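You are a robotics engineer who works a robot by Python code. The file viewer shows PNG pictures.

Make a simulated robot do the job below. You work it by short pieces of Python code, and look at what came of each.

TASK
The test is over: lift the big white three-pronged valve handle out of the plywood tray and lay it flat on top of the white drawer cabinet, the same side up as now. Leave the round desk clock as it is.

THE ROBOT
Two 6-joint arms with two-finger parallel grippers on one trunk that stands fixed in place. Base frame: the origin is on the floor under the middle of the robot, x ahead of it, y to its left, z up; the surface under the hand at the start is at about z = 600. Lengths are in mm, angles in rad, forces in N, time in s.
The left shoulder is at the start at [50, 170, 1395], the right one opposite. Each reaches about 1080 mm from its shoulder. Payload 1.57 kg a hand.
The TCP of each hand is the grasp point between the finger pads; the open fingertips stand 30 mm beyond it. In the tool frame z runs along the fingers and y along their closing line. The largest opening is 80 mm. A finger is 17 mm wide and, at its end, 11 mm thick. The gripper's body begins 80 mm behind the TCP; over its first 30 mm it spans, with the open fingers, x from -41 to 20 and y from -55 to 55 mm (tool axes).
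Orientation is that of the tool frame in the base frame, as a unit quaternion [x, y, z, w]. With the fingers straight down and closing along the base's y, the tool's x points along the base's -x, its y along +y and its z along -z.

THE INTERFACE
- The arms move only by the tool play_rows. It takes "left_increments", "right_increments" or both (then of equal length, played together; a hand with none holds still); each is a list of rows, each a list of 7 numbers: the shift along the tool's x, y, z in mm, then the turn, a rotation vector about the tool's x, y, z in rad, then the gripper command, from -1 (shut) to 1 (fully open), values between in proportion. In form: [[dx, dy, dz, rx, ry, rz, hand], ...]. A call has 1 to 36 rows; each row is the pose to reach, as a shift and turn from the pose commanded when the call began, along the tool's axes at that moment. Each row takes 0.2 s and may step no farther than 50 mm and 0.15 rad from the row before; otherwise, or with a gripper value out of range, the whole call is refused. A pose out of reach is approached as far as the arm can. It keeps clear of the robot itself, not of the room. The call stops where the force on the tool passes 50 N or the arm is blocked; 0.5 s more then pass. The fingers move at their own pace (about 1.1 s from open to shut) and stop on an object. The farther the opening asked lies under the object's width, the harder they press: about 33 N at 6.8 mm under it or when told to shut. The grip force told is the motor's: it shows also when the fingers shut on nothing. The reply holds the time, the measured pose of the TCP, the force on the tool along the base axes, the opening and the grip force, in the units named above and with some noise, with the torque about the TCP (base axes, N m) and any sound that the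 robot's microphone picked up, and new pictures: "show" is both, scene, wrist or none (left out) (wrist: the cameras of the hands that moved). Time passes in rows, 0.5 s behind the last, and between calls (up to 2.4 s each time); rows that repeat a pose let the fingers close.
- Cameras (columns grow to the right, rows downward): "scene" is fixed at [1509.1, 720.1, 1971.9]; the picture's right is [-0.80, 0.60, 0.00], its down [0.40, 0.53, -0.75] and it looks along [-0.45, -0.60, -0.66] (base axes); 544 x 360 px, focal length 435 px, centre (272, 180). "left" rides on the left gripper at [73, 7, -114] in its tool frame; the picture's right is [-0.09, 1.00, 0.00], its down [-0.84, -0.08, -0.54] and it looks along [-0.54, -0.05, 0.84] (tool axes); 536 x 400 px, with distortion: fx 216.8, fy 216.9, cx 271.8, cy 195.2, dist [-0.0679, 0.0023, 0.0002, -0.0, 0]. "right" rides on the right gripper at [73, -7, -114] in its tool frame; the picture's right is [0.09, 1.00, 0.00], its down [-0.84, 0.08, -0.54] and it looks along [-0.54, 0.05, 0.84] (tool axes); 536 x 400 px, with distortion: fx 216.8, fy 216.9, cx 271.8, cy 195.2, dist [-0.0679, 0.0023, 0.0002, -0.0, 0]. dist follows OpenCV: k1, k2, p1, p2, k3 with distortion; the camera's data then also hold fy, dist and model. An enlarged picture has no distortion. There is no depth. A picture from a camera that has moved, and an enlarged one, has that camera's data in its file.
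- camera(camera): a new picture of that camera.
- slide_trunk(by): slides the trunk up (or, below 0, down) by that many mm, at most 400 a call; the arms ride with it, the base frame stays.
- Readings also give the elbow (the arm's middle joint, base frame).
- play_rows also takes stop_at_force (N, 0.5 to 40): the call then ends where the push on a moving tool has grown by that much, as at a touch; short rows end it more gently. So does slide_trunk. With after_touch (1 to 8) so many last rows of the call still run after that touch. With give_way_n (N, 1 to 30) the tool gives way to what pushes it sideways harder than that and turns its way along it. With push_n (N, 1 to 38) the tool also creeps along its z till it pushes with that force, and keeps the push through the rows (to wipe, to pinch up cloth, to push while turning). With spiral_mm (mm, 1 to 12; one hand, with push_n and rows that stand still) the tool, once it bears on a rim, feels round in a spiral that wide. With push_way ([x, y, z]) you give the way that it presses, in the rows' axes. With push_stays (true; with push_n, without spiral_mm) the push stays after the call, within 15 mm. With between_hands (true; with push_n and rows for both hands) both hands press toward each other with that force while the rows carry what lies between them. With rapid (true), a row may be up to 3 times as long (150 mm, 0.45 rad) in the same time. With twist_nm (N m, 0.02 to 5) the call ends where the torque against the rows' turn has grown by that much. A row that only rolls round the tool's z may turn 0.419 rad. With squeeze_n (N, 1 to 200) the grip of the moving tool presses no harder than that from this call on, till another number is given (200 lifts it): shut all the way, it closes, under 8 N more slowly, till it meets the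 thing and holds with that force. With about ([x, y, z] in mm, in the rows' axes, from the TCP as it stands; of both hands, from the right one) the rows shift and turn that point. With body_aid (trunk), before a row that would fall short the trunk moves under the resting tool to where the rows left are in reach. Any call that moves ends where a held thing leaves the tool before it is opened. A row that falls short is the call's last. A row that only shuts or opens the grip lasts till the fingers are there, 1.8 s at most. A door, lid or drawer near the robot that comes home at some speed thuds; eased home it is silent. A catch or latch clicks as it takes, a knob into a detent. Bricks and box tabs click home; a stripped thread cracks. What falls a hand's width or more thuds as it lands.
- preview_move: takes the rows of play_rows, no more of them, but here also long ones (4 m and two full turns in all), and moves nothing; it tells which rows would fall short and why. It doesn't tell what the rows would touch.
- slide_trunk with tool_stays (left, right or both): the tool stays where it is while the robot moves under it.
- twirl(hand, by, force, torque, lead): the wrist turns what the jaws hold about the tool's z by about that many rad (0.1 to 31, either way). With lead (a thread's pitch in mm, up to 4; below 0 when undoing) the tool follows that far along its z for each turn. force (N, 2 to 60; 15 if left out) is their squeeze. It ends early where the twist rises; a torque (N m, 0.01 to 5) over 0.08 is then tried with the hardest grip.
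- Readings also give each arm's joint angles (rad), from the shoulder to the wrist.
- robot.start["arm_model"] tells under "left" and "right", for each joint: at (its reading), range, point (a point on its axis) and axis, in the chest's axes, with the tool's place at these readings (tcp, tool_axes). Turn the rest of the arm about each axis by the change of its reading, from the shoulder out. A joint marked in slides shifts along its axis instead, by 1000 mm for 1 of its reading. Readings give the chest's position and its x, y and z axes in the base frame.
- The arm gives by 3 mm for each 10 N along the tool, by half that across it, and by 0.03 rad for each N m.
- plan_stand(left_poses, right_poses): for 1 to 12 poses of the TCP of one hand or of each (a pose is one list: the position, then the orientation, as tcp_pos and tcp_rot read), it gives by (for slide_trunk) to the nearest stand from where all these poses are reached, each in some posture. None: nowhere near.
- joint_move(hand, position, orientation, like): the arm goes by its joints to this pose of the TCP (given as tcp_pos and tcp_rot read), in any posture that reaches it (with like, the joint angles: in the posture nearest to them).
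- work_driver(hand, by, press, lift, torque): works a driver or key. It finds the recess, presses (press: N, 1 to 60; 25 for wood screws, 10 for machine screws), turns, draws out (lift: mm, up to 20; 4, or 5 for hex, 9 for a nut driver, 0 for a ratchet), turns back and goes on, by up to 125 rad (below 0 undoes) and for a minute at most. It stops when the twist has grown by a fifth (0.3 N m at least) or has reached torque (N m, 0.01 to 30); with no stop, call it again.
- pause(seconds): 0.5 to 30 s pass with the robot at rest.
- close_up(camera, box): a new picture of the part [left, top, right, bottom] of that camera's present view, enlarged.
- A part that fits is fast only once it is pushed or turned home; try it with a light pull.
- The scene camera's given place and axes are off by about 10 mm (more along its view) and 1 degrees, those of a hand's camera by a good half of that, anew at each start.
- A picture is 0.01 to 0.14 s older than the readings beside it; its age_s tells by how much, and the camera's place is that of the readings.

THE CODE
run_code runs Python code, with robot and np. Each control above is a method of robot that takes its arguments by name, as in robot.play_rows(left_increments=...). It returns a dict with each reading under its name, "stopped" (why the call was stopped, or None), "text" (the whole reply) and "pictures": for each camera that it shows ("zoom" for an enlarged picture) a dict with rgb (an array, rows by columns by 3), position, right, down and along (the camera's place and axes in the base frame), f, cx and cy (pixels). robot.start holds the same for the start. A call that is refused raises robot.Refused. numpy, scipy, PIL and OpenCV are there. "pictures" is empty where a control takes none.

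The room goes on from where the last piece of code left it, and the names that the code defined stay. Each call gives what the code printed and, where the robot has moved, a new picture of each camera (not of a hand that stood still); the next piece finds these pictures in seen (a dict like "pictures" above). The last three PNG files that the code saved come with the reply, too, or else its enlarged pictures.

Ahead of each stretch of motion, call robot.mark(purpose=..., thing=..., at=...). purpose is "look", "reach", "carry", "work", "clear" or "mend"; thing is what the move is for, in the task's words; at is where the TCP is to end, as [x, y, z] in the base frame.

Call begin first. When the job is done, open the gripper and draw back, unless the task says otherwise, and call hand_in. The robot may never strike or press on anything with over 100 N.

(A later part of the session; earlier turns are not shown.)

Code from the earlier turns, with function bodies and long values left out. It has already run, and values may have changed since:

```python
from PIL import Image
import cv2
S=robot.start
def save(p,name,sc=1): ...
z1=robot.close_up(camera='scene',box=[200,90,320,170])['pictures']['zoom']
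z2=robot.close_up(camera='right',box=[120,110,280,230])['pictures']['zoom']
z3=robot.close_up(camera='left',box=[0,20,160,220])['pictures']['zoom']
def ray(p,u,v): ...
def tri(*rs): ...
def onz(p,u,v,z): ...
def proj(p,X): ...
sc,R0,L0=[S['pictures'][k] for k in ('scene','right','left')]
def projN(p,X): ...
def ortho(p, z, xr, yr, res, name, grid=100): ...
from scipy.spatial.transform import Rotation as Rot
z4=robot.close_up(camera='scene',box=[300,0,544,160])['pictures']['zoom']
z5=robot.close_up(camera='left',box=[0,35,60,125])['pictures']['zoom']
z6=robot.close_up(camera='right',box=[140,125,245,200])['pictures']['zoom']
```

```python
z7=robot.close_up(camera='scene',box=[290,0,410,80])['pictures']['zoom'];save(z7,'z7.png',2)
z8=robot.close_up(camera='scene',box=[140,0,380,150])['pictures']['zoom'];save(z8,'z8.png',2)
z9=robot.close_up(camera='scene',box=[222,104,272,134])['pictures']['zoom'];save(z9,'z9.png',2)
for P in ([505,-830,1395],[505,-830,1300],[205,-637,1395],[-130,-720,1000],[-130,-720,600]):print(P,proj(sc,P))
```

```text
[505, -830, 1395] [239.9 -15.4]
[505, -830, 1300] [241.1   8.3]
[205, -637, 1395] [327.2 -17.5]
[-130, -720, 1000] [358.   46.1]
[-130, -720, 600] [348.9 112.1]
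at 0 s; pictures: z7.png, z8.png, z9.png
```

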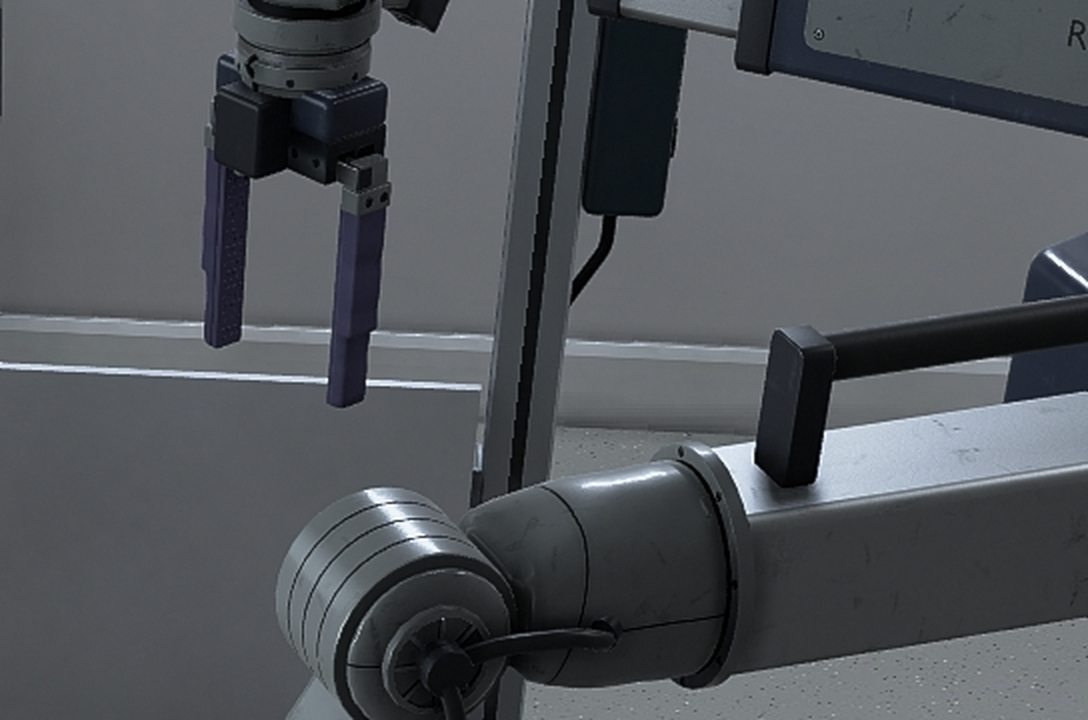

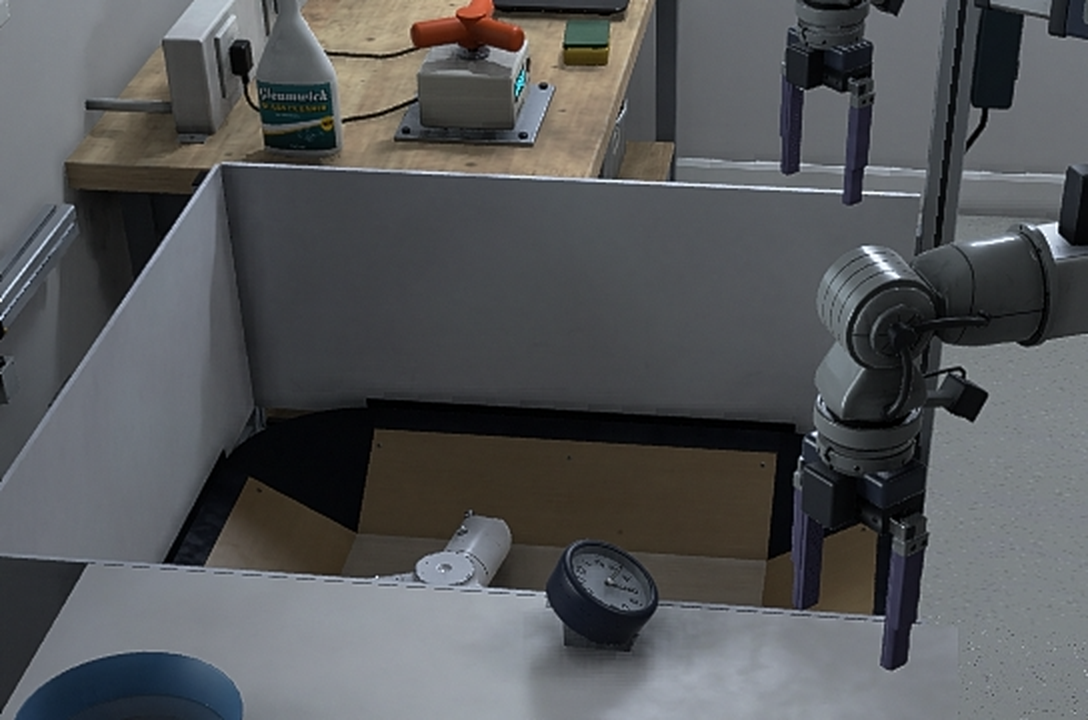

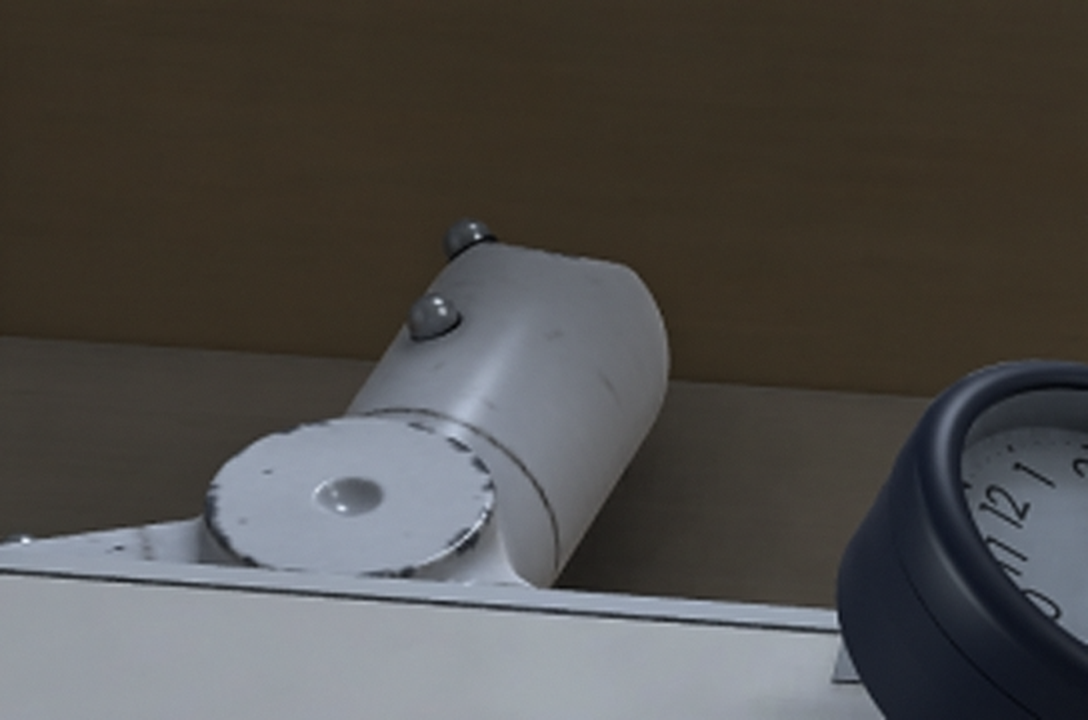

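```python
for z in (660,670,680):
    B=onz(z6,161/2,243/2,z);A=onz(z6,907/2,603/2,z)
    m=(A+B)/2;d=A-B;Ld=np.linalg.norm(d);n=np.array([d[1],-d[0],0])/Ld
    H=m+n*Ld/2/np.sqrt(3)
    print(z,'A',A,'B',B,'H',H,'r',Ld/np.sqrt(3),'angB',np.degrees(np.arctan2(*(B-H)[[1,0]]))%360, proj(z6,H+[0,0,10])*2)
def Rdown(yaw): return Rot.from_euler('z',yaw)*Rot.from_quat([0,1,0,0])
def rows_for(p0,R0_,ps,Rs,g):
    out=[]
    for i,(p,R) in enumerate(zip(ps,Rs)):
        gi=g[i] if hasattr(g,'__len__') else g
        out.append([*map(float,R0_.inv().apply(np.array(p)-p0)),*map(float,(R0_.inv()*R).as_rotvec()),float(gi)])
    return out
def ease(n):
    t=np.arange(1,n+1)/n;return 3*t**2-2*t**3
pL=np.array(S['left_tcp_pos']);RL=Rot.from_quat(S['left_tcp_rot'])
pR=np.array(S['right_tcp_pos']);RR=Rot.from_quat(S['right_tcp_rot'])
```

```text
660 A [ 498.7 -755.1  660. ] B [ 392.7 -981.1  660. ] H [ 511.  -898.7  660. ] r 144.16410365707515 angB 214.87277282600527 [471.3 614.6]
670 A [ 492.9 -753.3  670. ] B [ 388.5 -975.8  670. ] H [ 504.9 -894.6  670. ] r 141.8659352582696 angB 214.87277282600522 [471.1 614.8]
680 A [ 487.  -751.5  680. ] B [ 384.4 -970.4  680. ] H [ 498.9 -890.6  680. ] r 139.56776685946397 angB 214.87277282600522 [470.9 615.1]
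at 0 s; pictures: none, as the robot has not moved
```

```python
n=13;s=ease(n)
yaw=np.radians(34)
tR=np.array([466,-920,pR[2]]);tL=np.array([465,115,pL[2]])
rr=rows_for(pR,RR,[pR+(tR-pR)*k for k in s],[Rdown(yaw*k) for k in s],1)
rl=rows_for(pL,RL,[pL+(tL-pL)*k for k in s],[RL for k in s],1)
pv=robot.preview_move(left_increments=rl,right_increments=rr)['text'];print(pv)
if 'every row is in reach' in pv:
    robot.mark(purpose='reach',thing='big white three-pronged valve handle',at=[466,-920,640])
    r1=robot.play_rows(left_increments=rl,right_increments=rr,show='both');print(r1['text'])
    za=robot.close_up(camera='right',box=[195,10,375,145])['pictures']['zoom'];save(za,'za.png',2)
```

```text
every row is in reach
t: 2.9
left_tcp_pos: [482.6, 105.2, 1174.8]
left_tcp_rot: [0.0, 1.0, 0.002, 0.001]
left_contact_force: [0.3, 0.2, -0.2]
left_wrist_torque: [0.01, 0.03, 0.0]
left_opening: 80.1
left_finger_force: 0.1
left_joint angles: [-0.148, 0.0, 0.019, 0.016, -0.002, -1.569, 0.148]
left_elbow: [382.2, 123.7, 1396.1]
right_tcp_pos: [436.7, -889.3, 1173.8]
right_tcp_rot: [-0.26, 0.966, -0.003, -0.001]
right_contact_force: [0.1, 0.0, -0.4]
right_wrist_torque: [0.03, 0.01, 0.0]
right_opening: 80.1
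right_finger_force: 0.0
right_joint angles: [1.075, 0.0, 0.215, 0.199, -0.003, -1.564, -1.602]
right_elbow: [391.2, -797.5, 1395.0]
right hand out of reach, approached as far as the arm can: row 11 (row 11: the arm can't take that pose from this posture; short by 19.0 mm and 0.035 rad)
left joints allow a turn about the tool's z of: [3.142, -2.793]
right joints allow a turn about the tool's z of: [4.538, -1.396]
trunk travel left (down, up): [-900.0, 70.0]
chest position: [1.3, -1.2, 1395.4]
chest axes: [[1.0, 0.0001, -0.0002], [-0.0001, 1.0, 0.0012], [0.0002, -0.0012, 1.0]]
at 3 s; pictures: scene, right, left, za.png
```

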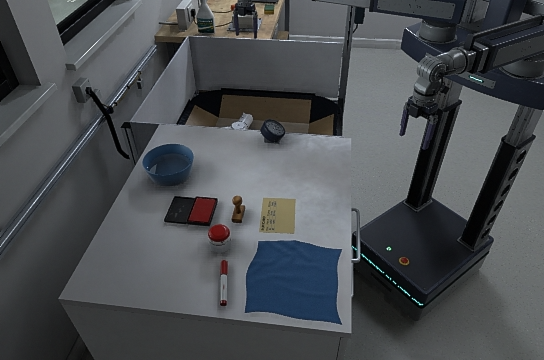

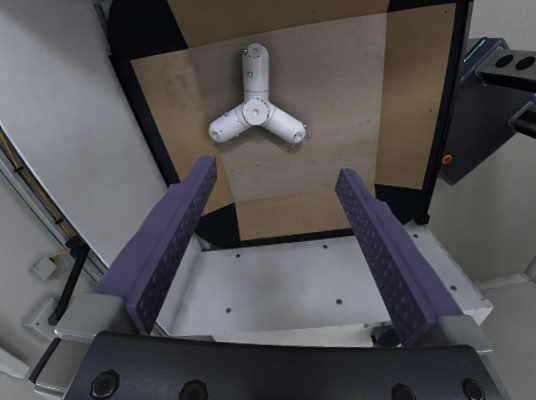

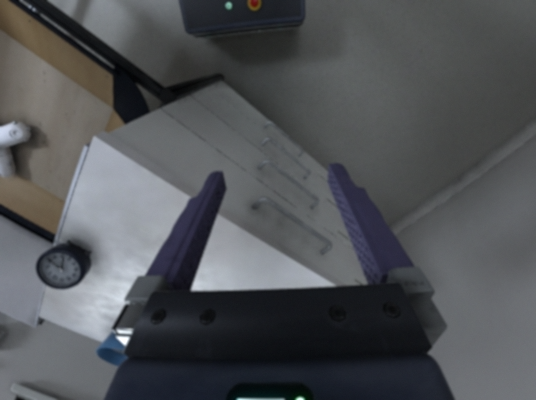

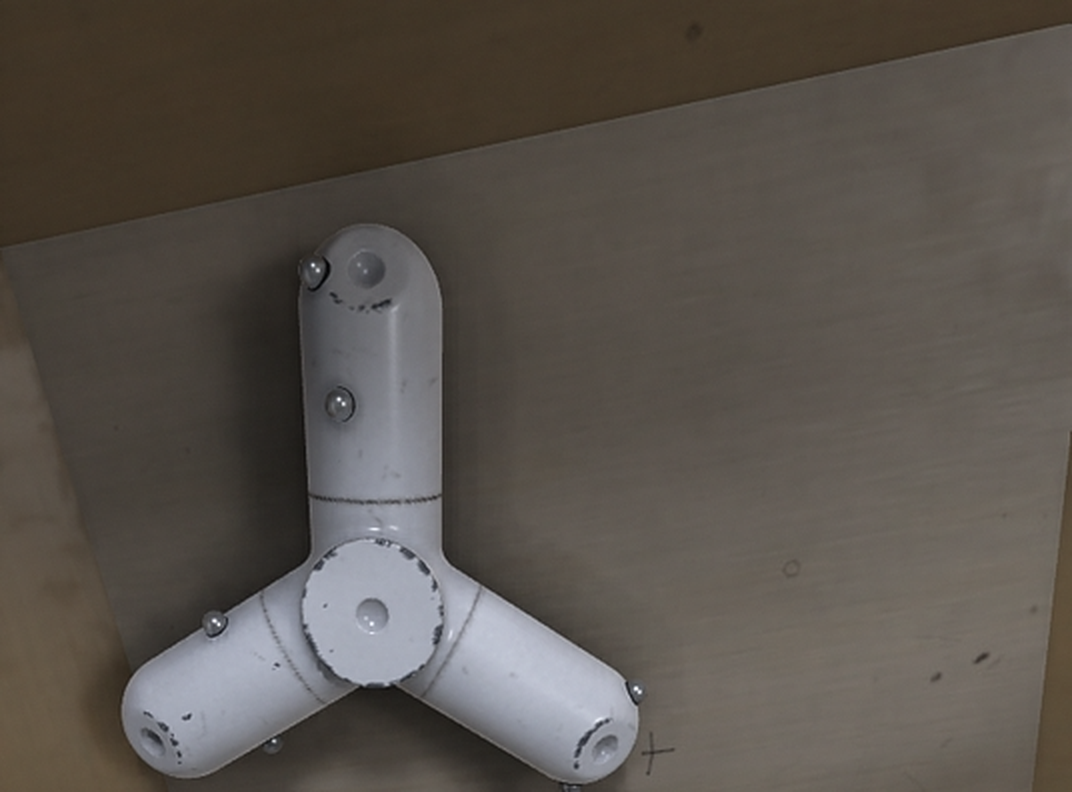

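```python
print('B',tri(ray(z6,161/2,243/2),ray(za,366/2,269/2)))
print('A',tri(ray(z6,907/2,603/2),ray(za,605/2,748/2)))
print('ball1',tri(ray(z6,105/2,280/2),ray(za,313/2,271/2)))
print('ball2',tri(ray(z6,239/2,413/2),ray(za,339/2,404/2)))
print('cross1',tri(ray(z2,833/2,215),ray(za,651/2,752/2)))
print('o',tri(ray(z6,1048/2,186/2),ray(za,792/2,568/2)))
for z in (665,675):
    print(z,[onz(za,u/2,v/2,z) for u,v in((366,269),(605,748),(153,742),(372,615))])
for v,(u0,u1) in ((330,(299,442)),(497,(308,442)),(540,(310,442))):
    a,b=onz(za,u0/2,v/2,642),onz(za,u1/2,v/2,642);print(a,b,np.linalg.norm(a-b))
p=np.array(r1['right_tcp_pos']);R=Rot.from_quat(r1['right_tcp_rot'])
for t in ([450,-905],[466,-920],[470,-930],[480,-945]):
    rows=rows_for(p,R,[[*t,p[2]]],[Rdown(yaw)],1)
    print(t,np.hypot(t[0]-51,t[1]+170),robot.preview_move(right_increments=rows)['text'])
```

```text
B (array([ 388.2, -978.8,  667.1]), [2.1, 2.1])
A (array([ 493.2, -754.9,  666.6]), [1.9, 1.9])
ball1 (array([ 402.2, -997.9,  667.1]), [1.7, 1.7])
ball2 (array([ 438.3, -960.2,  677. ]), [1.9, 1.9])
cross1 (array([ 490.9, -712.3,  601.8]), [2.1, 2.1])
o (array([ 366.6, -717.5,  605.2]), [2.1, 2.1])
665 [array([ 386.6, -980.4,  665. ]), array([ 492. , -755.8,  665. ]), array([ 633.3, -958.8,  665. ]), array([ 508.2, -897.6,  665. ])]
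675 [array([ 386.5, -979.6,  675. ]), array([ 490.2, -758.6,  675. ]), array([ 629.2, -958.4,  675. ]), array([ 506.1, -898.1,  675. ])]
[ 425.4 -995.   642. ] [ 386.  -939.8  642. ] 67.85283719297179
[ 484.2 -954.   642. ] [ 444.6 -898.6  642. ] 68.07596152111172
[ 500.8 -942.7  642. ] [ 461.1 -887.1  642. ] 68.3029325854842
[450, -905] 836.3169255730749 every row is in reach
[466, -920] 857.161011712502 every row is in reach
[470, -930] 867.8484890808994 every row is in reach
[480, -945] 885.8137501755095 right hand would fall short: row 1 (row 1: joint 2, 3 at its end (1 is at the shoulder); short by 12.0 mm and 0.017 rad; no clear posture reaches the last pose from here; with body_aid the robot looks for a place from which the rows are in reach)
at 3 s; pictures: scene
```

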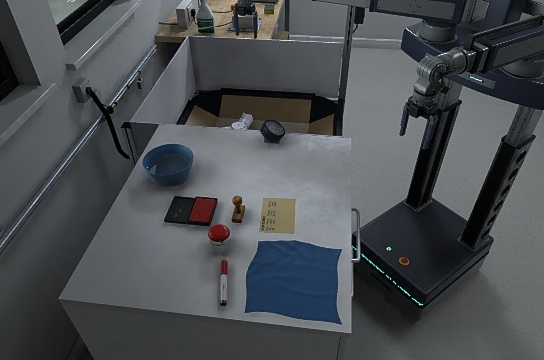

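```python
L1=r1['pictures']['left']
zb=robot.close_up(camera='left',box=[180,60,400,300])['pictures']['zoom']
im=np.array(zb['rgb']).astype(np.uint8).copy()
pl=np.array(r1['left_tcp_pos'])
for z in (1000,900,750,600):
    pts=np.array([proj(zb,[pl[0]+a,pl[1]+b,z]) for a,b in((50,65),(50,-65),(-95,-65),(-95,65))]).astype(np.int32)
    cv2.polylines(im,[pts],True,(255,0,0),1)
Image.fromarray(im).resize((im.shape[1]*2,im.shape[0]*2)).save('zb.png')
h1=tri(ray(L0,1090/3,256/3),ray(L1,265,200));h2=tri(ray(L0,1277/3,487/3),ray(L1,330,243))
print(h1,h2,[(h[0][0]-h[0][1]-(pl[0]-pl[1]))/1.414 for h in (h1,h2)])
print('chest corner',onz(z4,465/2,130/2,1280),onz(z4,535/2,100/2,1285),onz(z4,870/2,345/2,1285))
```

```text
(array([663. ,  77.2, 913.6]), [1.7, 1.7]) (array([811. , 222.1, 907.6]), [1.7, 1.7]) [np.float64(147.38254612776907), np.float64(149.55476185107744)]
chest corner [  86.1 -304.6 1280. ] [  -6.5 -303.6 1285. ] [ 164.  136. 1285.]
at 3 s; pictures: zb.png
```

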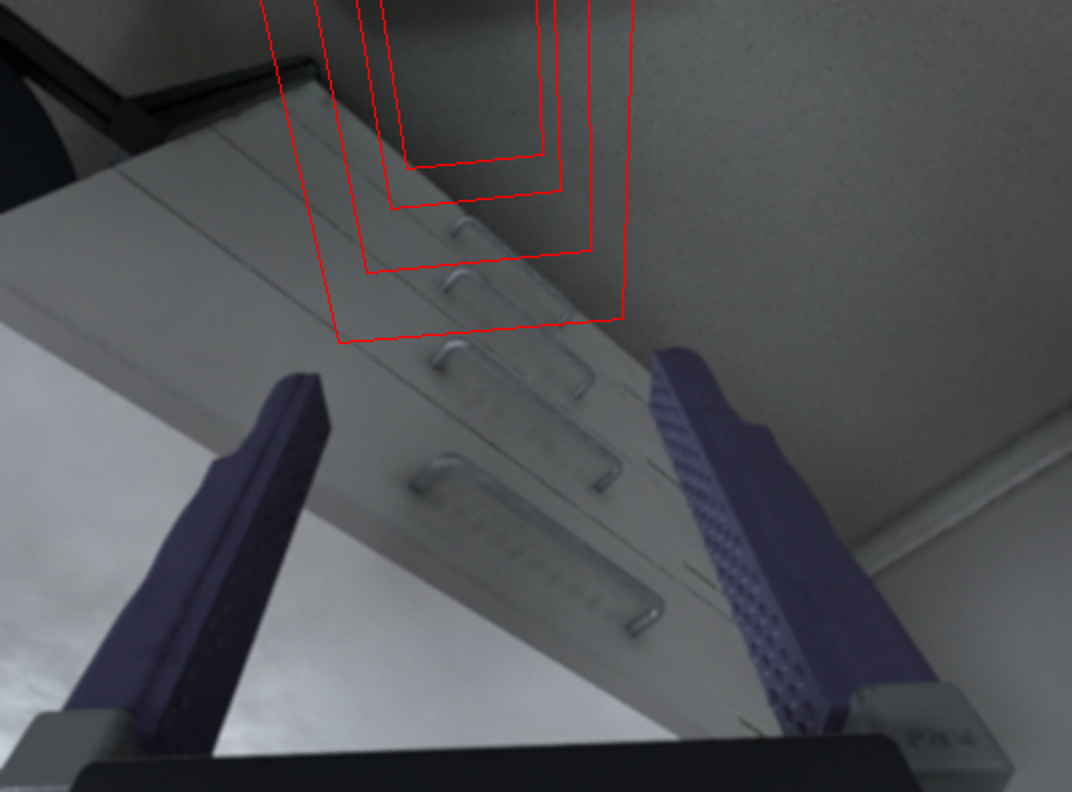

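```python
robot.mark(purpose='reach',thing='big white three-pronged valve handle',at=[466,-924,640])
r2=robot.slide_trunk(by=-400);print(r2['text'])
R2=robot.camera(camera='right')['pictures']['right'];save(R2,'R2.png',3)
zc=robot.close_up(camera='right',box=[110,60,390,260])['pictures']['zoom'];save(zc,'zc.png',3)
```

```text
t: 8.0
left_tcp_pos: [481.8, 105.3, 774.6]
left_tcp_rot: [0.0, 1.0, 0.002, 0.001]
left_contact_force: [0.1, 0.6, -0.8]
left_wrist_torque: [-0.01, 0.0, -0.02]
left_opening: 80.1
left_finger_force: 0.1
left_joint angles: [-0.148, 0.0, 0.019, 0.016, -0.003, -1.569, 0.148]
left_elbow: [381.2, 118.8, 994.1]
right_tcp_pos: [436.0, -888.5, 773.1]
right_tcp_rot: [-0.26, 0.966, -0.003, -0.001]
right_contact_force: [-0.3, -0.1, 0.2]
right_wrist_torque: [0.02, 0.01, 0.0]
right_opening: 80.1
right_finger_force: 0.1
right_joint angles: [1.075, 0.0, 0.215, 0.199, -0.003, -1.564, -1.602]
right_elbow: [389.7, -798.7, 995.4]
trunk travel left (down, up): [-500.0, 470.0]
chest position: [-0.3, -1.4, 993.8]
chest axes: [[1.0, 0.0, -0.0001], [0.0, 1.0, 0.0011], [0.0001, -0.0011, 1.0]]
at 8 s; pictures: scene, right, left, R2.png, zc.png
```

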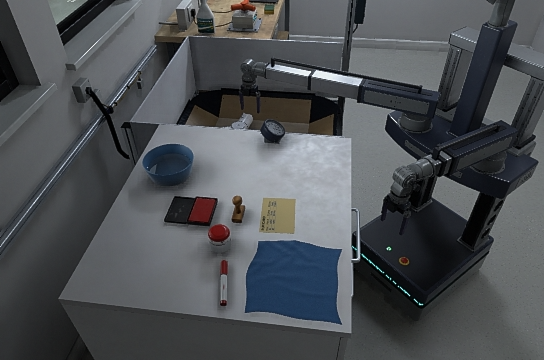

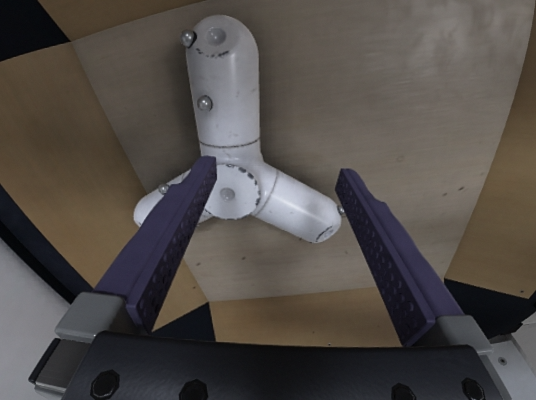

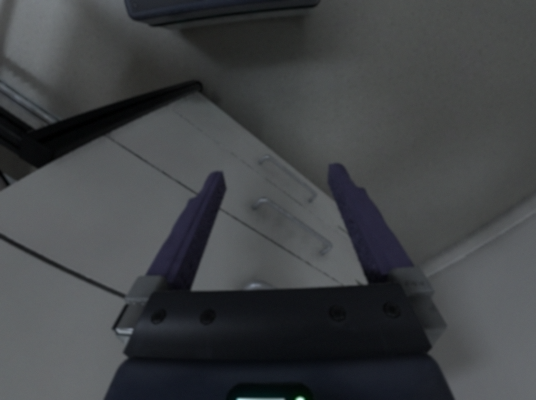

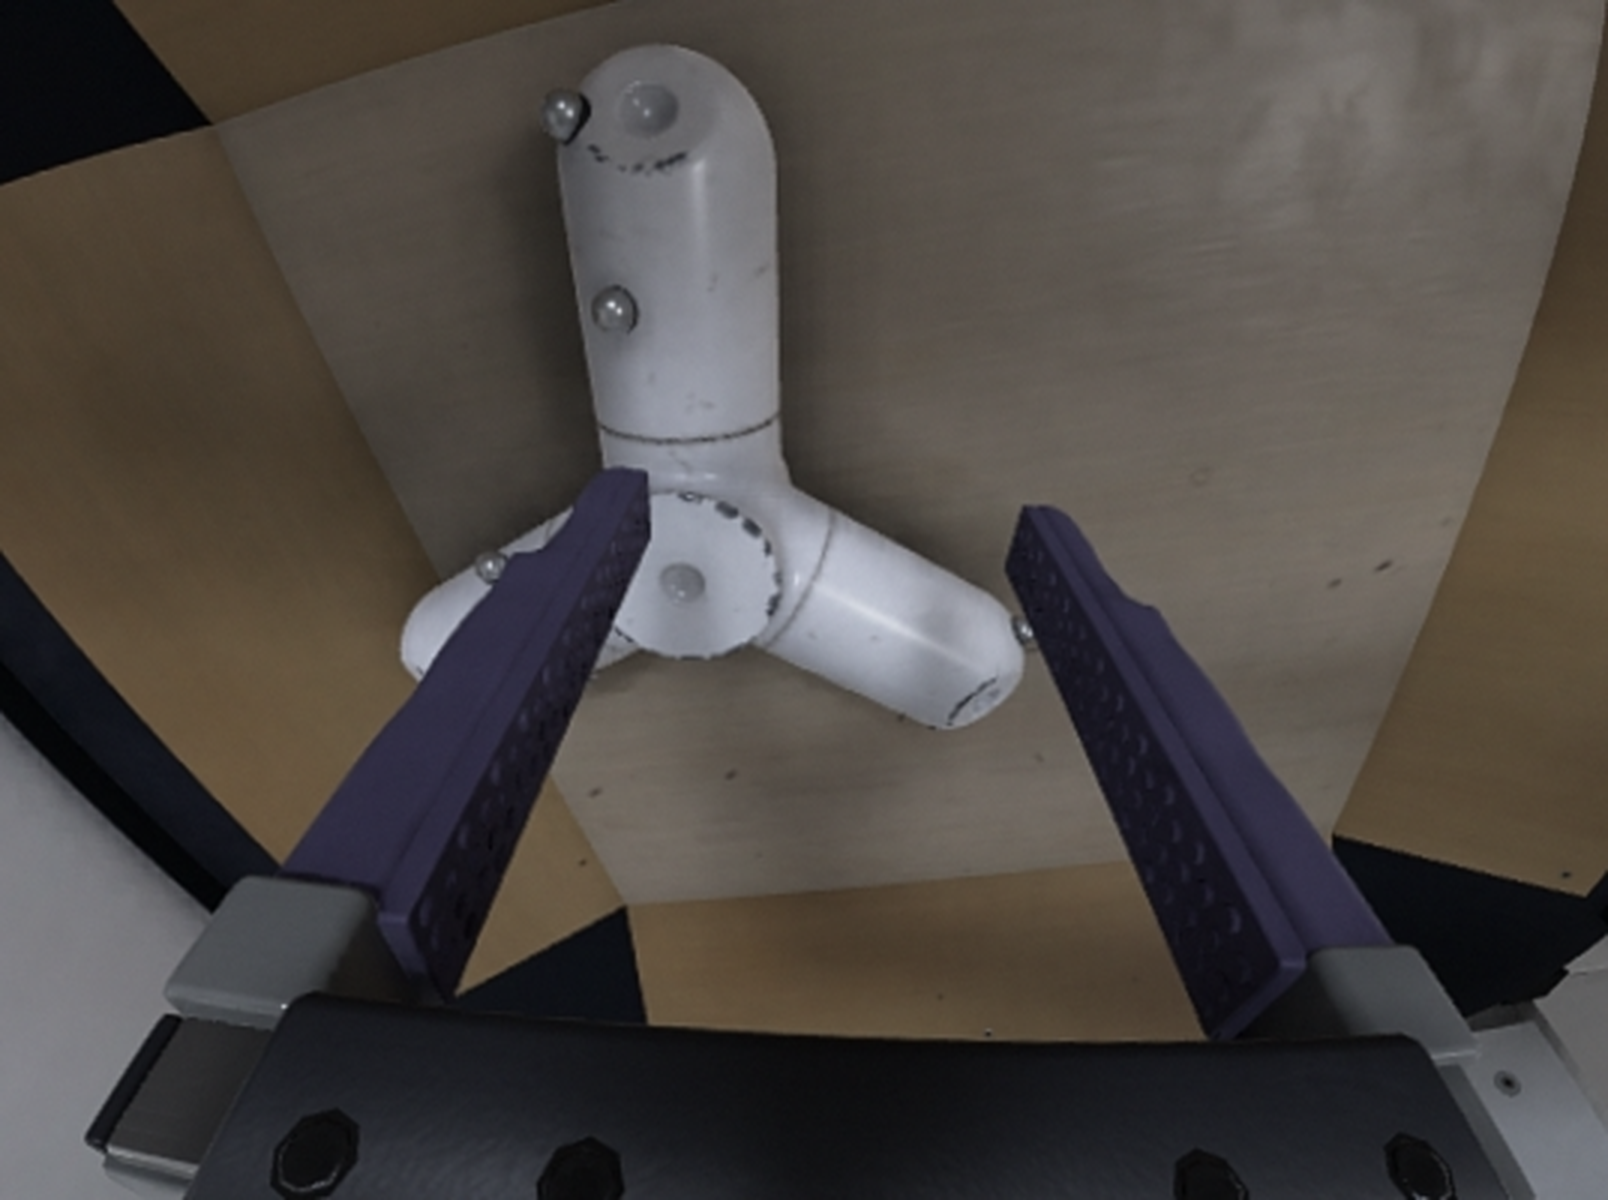

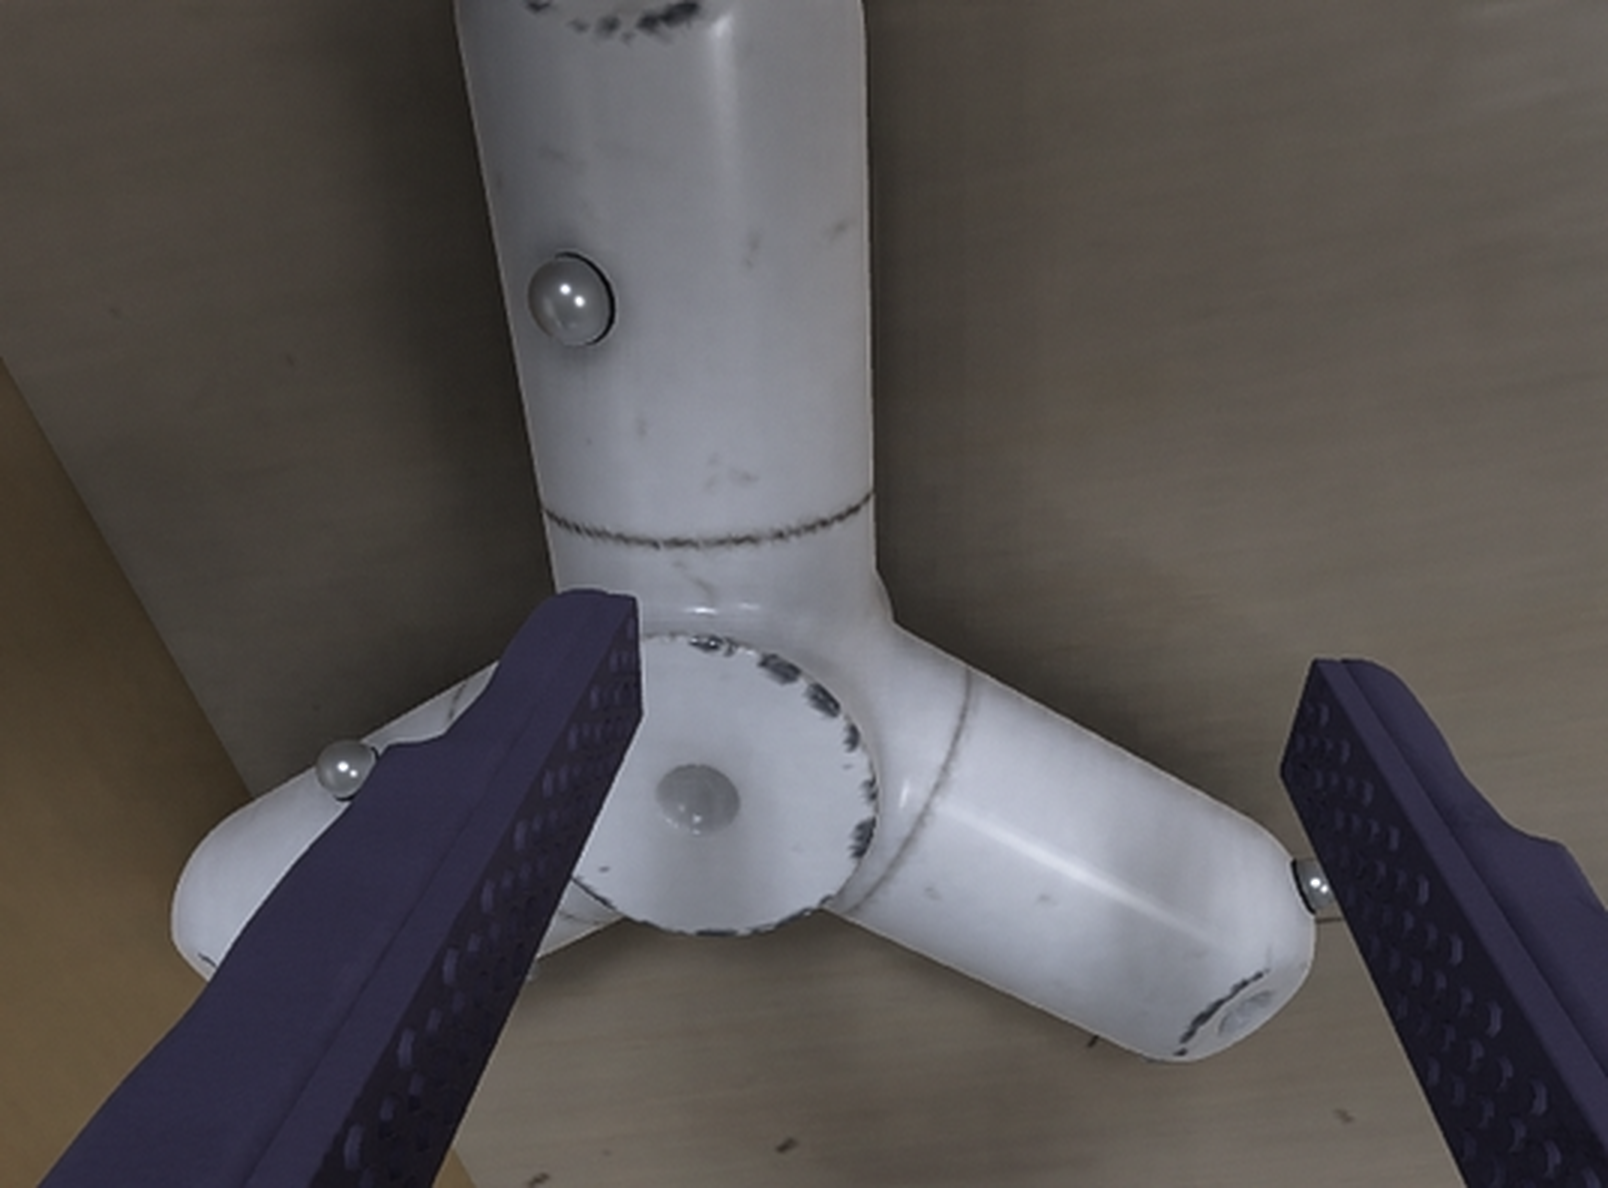

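```python
from scipy.optimize import least_squares
def pose(r): return np.array(r['right_tcp_pos']),Rot.from_quat(r['right_tcp_rot'])
def corr(p,x):
    q=dict(p);M=np.array([p['right'],p['down'],p['along']]).T
    M2=M@Rot.from_rotvec(x[3:6]).as_matrix()
    q['position']=np.array(p['position'])+M@x[:3];q['right'],q['down'],q['along']=M2.T
    return q
p2,Rr2=pose(r2)
tips=[([8.5,-40,30],(636,597)),([-8.5,-40,30],(643,712)),([8.5,40,30],(1312,660)),([-8.5,40,30],(1281,770))]
for t,uv in tips: print(proj(zc,p2+Rr2.apply(t))*3,uv)
obs={'B':[(z6,161/2,243/2),(za,183,134.5),(R2,650/3,109/3)],
'A':[(z6,907/2,603/2),(za,605/2,374),(zc,1246/3,1012/3)],
'b1':[(z6,52.5,140),(za,156.5,135.5),(R2,563/3,115/3)],
'b2':[(z6,119.5,206.5),(za,169.5,202),(zc,569/3,301/3)],
'hub':[(za,186,307.5),(zc,698/3,799/3)],
'o':[(z6,524,93),(za,396,284),(R2,1203/3,476/3)],
'bc':[(za,214/2,623/2),(zc,345/3,769/3)],
'corner':[(z2,27.5,178.5),(R2,214/3,125/3)],
'knot':[(z2,1041/2,223/2),(za,936/2,677/2),(R2,1335/3,583/3)]}
keys=list(obs);X0=np.concatenate([tri(*[ray(*o) for o in obs[k]])[0] for k in keys])
def res(x):
    r=list(x[:3]/4)+list(x[3:6]/0.01)
    for i,k in enumerate(keys):
        for p,u,v in obs[k]:
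            r+=list((proj(corr(p,x),x[6+3*i:9+3*i])-[u,v])/p['f']/0.002)
    for t,uv in tips: r+=list((proj(corr(zc,x),p2+Rr2.apply(t))-np.array(uv)/3)/zc['f']/0.005)
    return np.array(r)
sol=least_squares(res,np.r_[np.zeros(6),X0],x_scale=np.r_[1,1,1,.003,.003,.003,np.ones(len(X0))]);cx_=sol.x[:6]
print(cx_[:3],np.degrees(cx_[3:]),sol.cost)
P={k:sol.x[6+3*i:9+3*i] for i,k in enumerate(keys)};print(P)
for t,uv in tips: print(proj(corr(zc,cx_),p2+Rr2.apply(t))*3,uv)
edges=[(zc,469/3,100/3),(zc,543/3,510/3),(zc,866/3,100/3),(zc,875/3,493/3),(za,299/2,165),(za,221,165),(za,154,248.5),(za,221,248.5),(z6,321/2,516/2),(z6,485/2,393/2),(z6,360/2,242/2),(z6,170/2,355/2)]
def rc(x):
    a=np.array([np.cos(x[0]),np.sin(x[0]),0]);n=np.array([-a[1],a[0],0]);c=np.r_[P['hub'][:2],x[2]]+n*x[1]
    out=[]
    for p,u,v in edges:
        o,d=ray(corr(p,cx_),u,v);m=np.cross(d,a);out.append(abs((o-c)@m)/np.linalg.norm(m)-x[3])
    return out
f=least_squares(rc,[np.radians(214),0,642,34]);print(np.degrees(f.x[0]),f.x[1:],f.fun)
```

```text
[655.3 596.5] (636, 597)
[660.1 709.8] (643, 712)
[1251.3  647. ] (1312, 660)
[1223.2  754.8] (1281, 770)
[-1.8 -3.8 16.8] [-0.4 -0.2 -0.2] 14.393092215641774
{'B': array([ 397.4, -977. ,  661.4]), 'A': array([ 501.5, -756.6,  661.4]), 'b1': array([ 411.7, -996.1,  661.7]), 'b2': array([ 447.2, -959.2,  671.4]), 'hub': array([ 513.1, -897.4,  679.7]), 'o': array([ 376.7, -719.6,  598.8]), 'bc': array([ 569.6, -959.9,  653.2]), 'corner': array([  491. , -1124.9,   605.5]), 'knot': array([ 370.8, -612. ,  598.8])}
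[640.9 594. ] (636, 597)
[647.2 720. ] (643, 712)
[1309.2  652.5] (1312, 660)
[1274.   771.8] (1281, 770)
214.9536338292138 [ -0.2 638.5  33.1] [-0.  -0.  -0.1  0.   0.1  0.   0.1  0.2 -0.3 -0.5  0.3  0.1]
at 8 s; pictures: none, as the robot has not moved
```

```python
fl=[([8.5,-40],(R2,408/3,918/3)),([8.5,40],(R2,1281/3,968/3)),([-8.5,-40],(R2,455/3,998/3)),([-8.5,40],(R2,1211/3,1037/3)),([-8.5,-40],(zc,438/3,1186/3)),([-8.5,40],(zc,1465/3,1186/3))]
def res2(x):
    r=res(x);r[2]=x[2]/12;r[0]=x[0]/6;r[1]=x[1]/6;r=list(r)
    az=Rr2.apply([0,0,1])
    for t,(p,u,v) in fl:
        o,d=ray(corr(p,x),u,v);m=np.cross(d,az);r.append((o-p2-Rr2.apply([*t,0]))@m/np.linalg.norm(m)/0.8)
    return np.array(r)
sol=least_squares(res2,sol.x,x_scale=np.r_[1,1,1,.003,.003,.003,np.ones(len(X0))]);cx_=sol.x[:6]
print(cx_[:3],np.degrees(cx_[3:]),sol.cost,sol.fun[-14:])
P={k:sol.x[6+3*i:9+3*i] for i,k in enumerate(keys)};print(P)
f=least_squares(rc,[np.radians(214),0,642,34]);print(np.degrees(f.x[0]),f.x[1:],f.fun)
aB=np.array([np.cos(f.x[0]),np.sin(f.x[0]),0]);nB=np.array([-aB[1],aB[0],0]);H=np.r_[P['hub'][:2],f.x[2]]+nB*f.x[1]
zcc=corr(zc,cx_)
for nm,u,v,z in (('foot',878,570,604),('foot2',892,620,604),('seam',700,543,f.x[2]+f.x[3]),('hubrim',878,790,P['hub'][2])):
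    q=onz(zcc,u/3,v/3,z)-H;print(nm,q@aB,q@nB,np.hypot(*q[:2]))
for s_ in (40,45):
    g=H+aB*s_;print(g,np.hypot(g[0]-50,g[1]+170),robot.preview_move(right_increments=rows_for(p2,Rr2,[[g[0],g[1],p2[2]]],[Rdown(f.x[0]-np.pi)],1))['text'])
```

```text
[-1.8 -3.9 18.6] [-0.4 -0.2 -0.2] 6.29678800773686 [ 0.1 -0.8  0.   1.4  0.2 -1.4 -0.6  0.5 -0.2 -0.6 -0.5  0.9  0.   0.1]
{'B': array([ 398. , -976.4,  660.3]), 'A': array([ 502. , -756.2,  660. ]), 'b1': array([ 412.3, -995.5,  660.5]), 'b2': array([ 447.7, -958.6,  670.3]), 'hub': array([ 513.6, -896.9,  678.3]), 'o': array([ 377.2, -719.3,  597.5]), 'bc': array([ 570.1, -959.3,  651.8]), 'corner': array([  491.6, -1124.1,   604.2]), 'knot': array([ 371.3, -611.7,  597.5])}
214.9747586809038 [ -0.3 637.4  33.1] [-0.1 -0.1 -0.1  0.   0.1  0.   0.2  0.3 -0.3 -0.5  0.3  0.1]
foot 18.049634743015016 -31.385084359716988 36.205149283255366
foot2 5.063834010422526 -34.5842587792572 34.95301661081258
seam 49.3430998554964 -3.743707130326008 49.48491534222467
hubrim 2.60118638506919 -34.98942072171547 35.08597630180869
[ 480.6 -919.6  637.4] 864.4619773137998 every row is in reach
[ 476.5 -922.4  637.4] 864.9205422754121 every row is in reach
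at 8 s; pictures: scene
```

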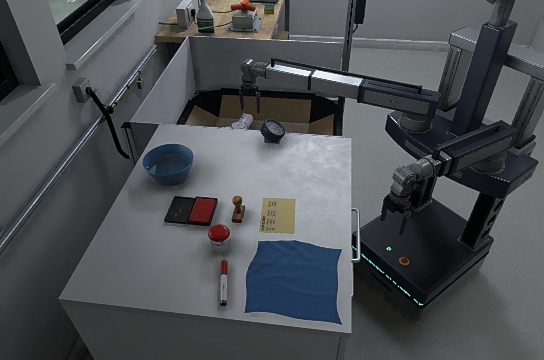

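```python
G=H+aB*36;yawG=f.x[0]-np.pi
from scipy.spatial.transform import Slerp
s=ease(6);sl=Slerp([0,1],Rot.concatenate([Rr2,Rdown(yawG)]))
t=np.array([G[0],G[1],p2[2]])
rows=rows_for(p2,Rr2,[p2+(t-p2)*k for k in s],[sl(min(k,1)) for k in s],1)
robot.mark(purpose='reach',thing='big white three-pronged valve handle',at=[float(G[0]),float(G[1]),639])
r3=robot.play_rows(right_increments=rows,show='wrist');print(G,r3['text'])
p3,Rr3=pose(r3)
zd=robot.close_up(camera='right',box=[130,60,410,260])['pictures']['zoom']
def overlay(z,p,R,name,zs):
    im=cv2.resize(np.array(z['rgb']).astype(np.uint8),None,fx=3,fy=3,interpolation=cv2.INTER_CUBIC);c=corr(z,cx_)
    for zz in zs:
        for sg in (-1,1):
            pts=[]
            for a,b in((8.5,40),(8.5,51),(-8.5,51),(-8.5,40)):
                q=p+R.apply([a,sg*b,0]);q[2]=zz;pts.append(proj(c,q)*3)
            cv2.polylines(im,[np.array(pts).astype(np.int32)],True,(255,0,0),1)
    Image.fromarray(im).save(name)
overlay(zd,p3,Rr3,'zd.png',[638])
```

```text
[ 483.9 -917.3  637.4] t: 9.6
left_tcp_pos: [481.9, 105.3, 774.5]
left_tcp_rot: [0.0, 1.0, 0.002, 0.001]
left_contact_force: [0.6, 0.8, -0.4]
left_wrist_torque: [0.03, 0.02, -0.01]
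left_opening: 80.1
left_finger_force: 0.1
left_joint angles: [-0.148, 0.0, 0.019, 0.016, -0.003, -1.571, 0.148]
left_elbow: [381.2, 118.8, 994.1]
right_tcp_pos: [485.0, -917.5, 774.0]
right_tcp_rot: [-0.302, 0.953, 0.001, -0.002]
right_contact_force: [-0.1, -0.2, 0.2]
right_wrist_torque: [-0.05, 0.03, 0.0]
right_opening: 80.1
right_finger_force: 0.1
right_joint angles: [1.042, 0.0, 0.237, 0.227, -0.003, -1.573, -1.655]
right_elbow: [434.4, -832.5, 996.9]
right joints allow a turn about the tool's z of: [4.538, -1.222]
trunk travel left (down, up): [-500.0, 470.0]
chest position: [-0.3, -1.4, 993.8]
chest axes: [[1.0, 0.0, -0.0001], [0.0, 1.0, 0.0011], [0.0001, -0.0011, 1.0]]
at 10 s; pictures: scene, right, zd.png
```

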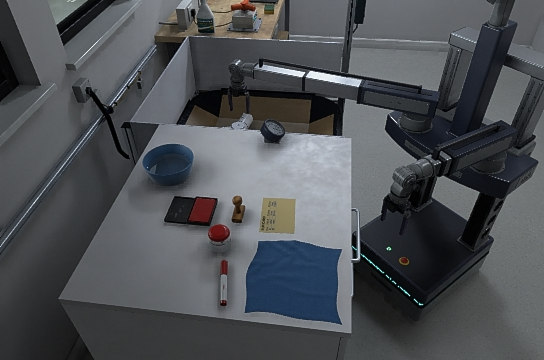

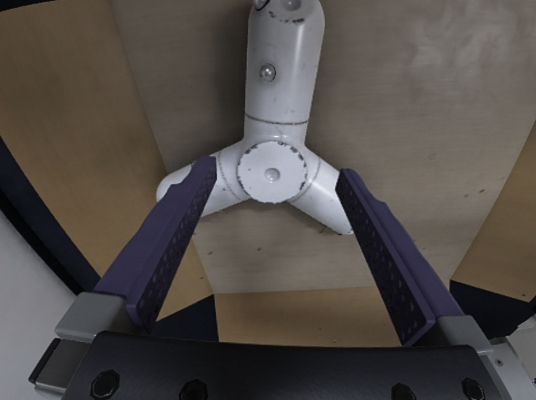

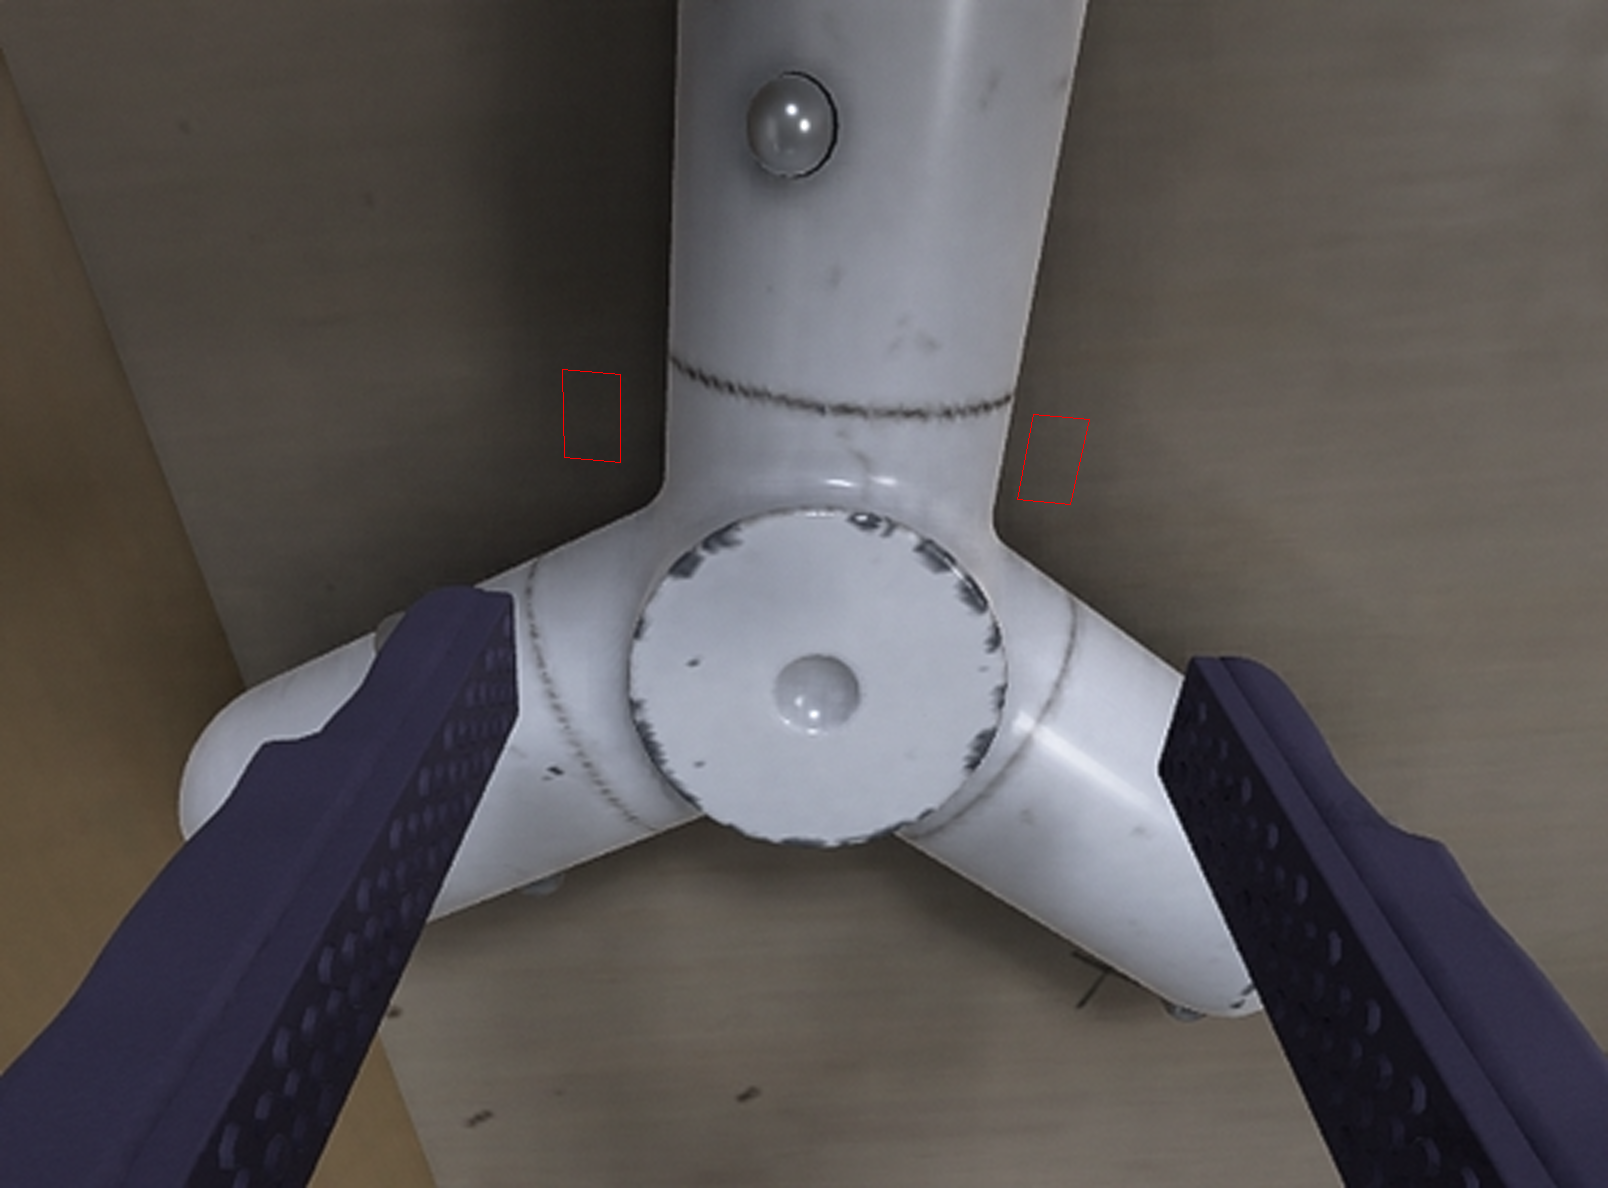

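```python
r4=robot.slide_trunk(by=-134,stop_at_force=8);print(r4['text'],r4['stopped'])
R4=robot.camera(camera='right')['pictures']['right'];save(R4,'R4.png',2)
```

```text
t: 18.6
left_tcp_pos: [482.9, 105.9, 640.5]
left_tcp_rot: [0.0, 1.0, 0.002, 0.001]
left_contact_force: [0.5, -0.1, 1.0]
left_wrist_torque: [-0.05, 0.04, 0.0]
left_opening: 80.1
left_finger_force: 0.1
left_joint angles: [-0.148, 0.0, 0.019, 0.016, -0.003, -1.569, 0.148]
left_elbow: [381.4, 119.7, 861.9]
right_tcp_pos: [484.3, -918.1, 639.7]
right_tcp_rot: [-0.302, 0.953, 0.001, -0.002]
right_contact_force: [-0.1, -0.7, 0.0]
right_wrist_torque: [0.02, 0.0, -0.01]
right_opening: 80.1
right_finger_force: 0.0
right_joint angles: [1.044, 0.0, 0.237, 0.227, -0.003, -1.573, -1.655]
right_elbow: [433.7, -832.1, 859.9]
trunk travel left (down, up): [-366.0, 604.0]
chest position: [-0.8, -0.7, 859.9]
chest axes: [[1.0, 0.0, -0.0002], [0.0, 1.0, 0.0011], [0.0002, -0.0011, 1.0]] None
at 19 s; pictures: scene, right, left, R4.png
```

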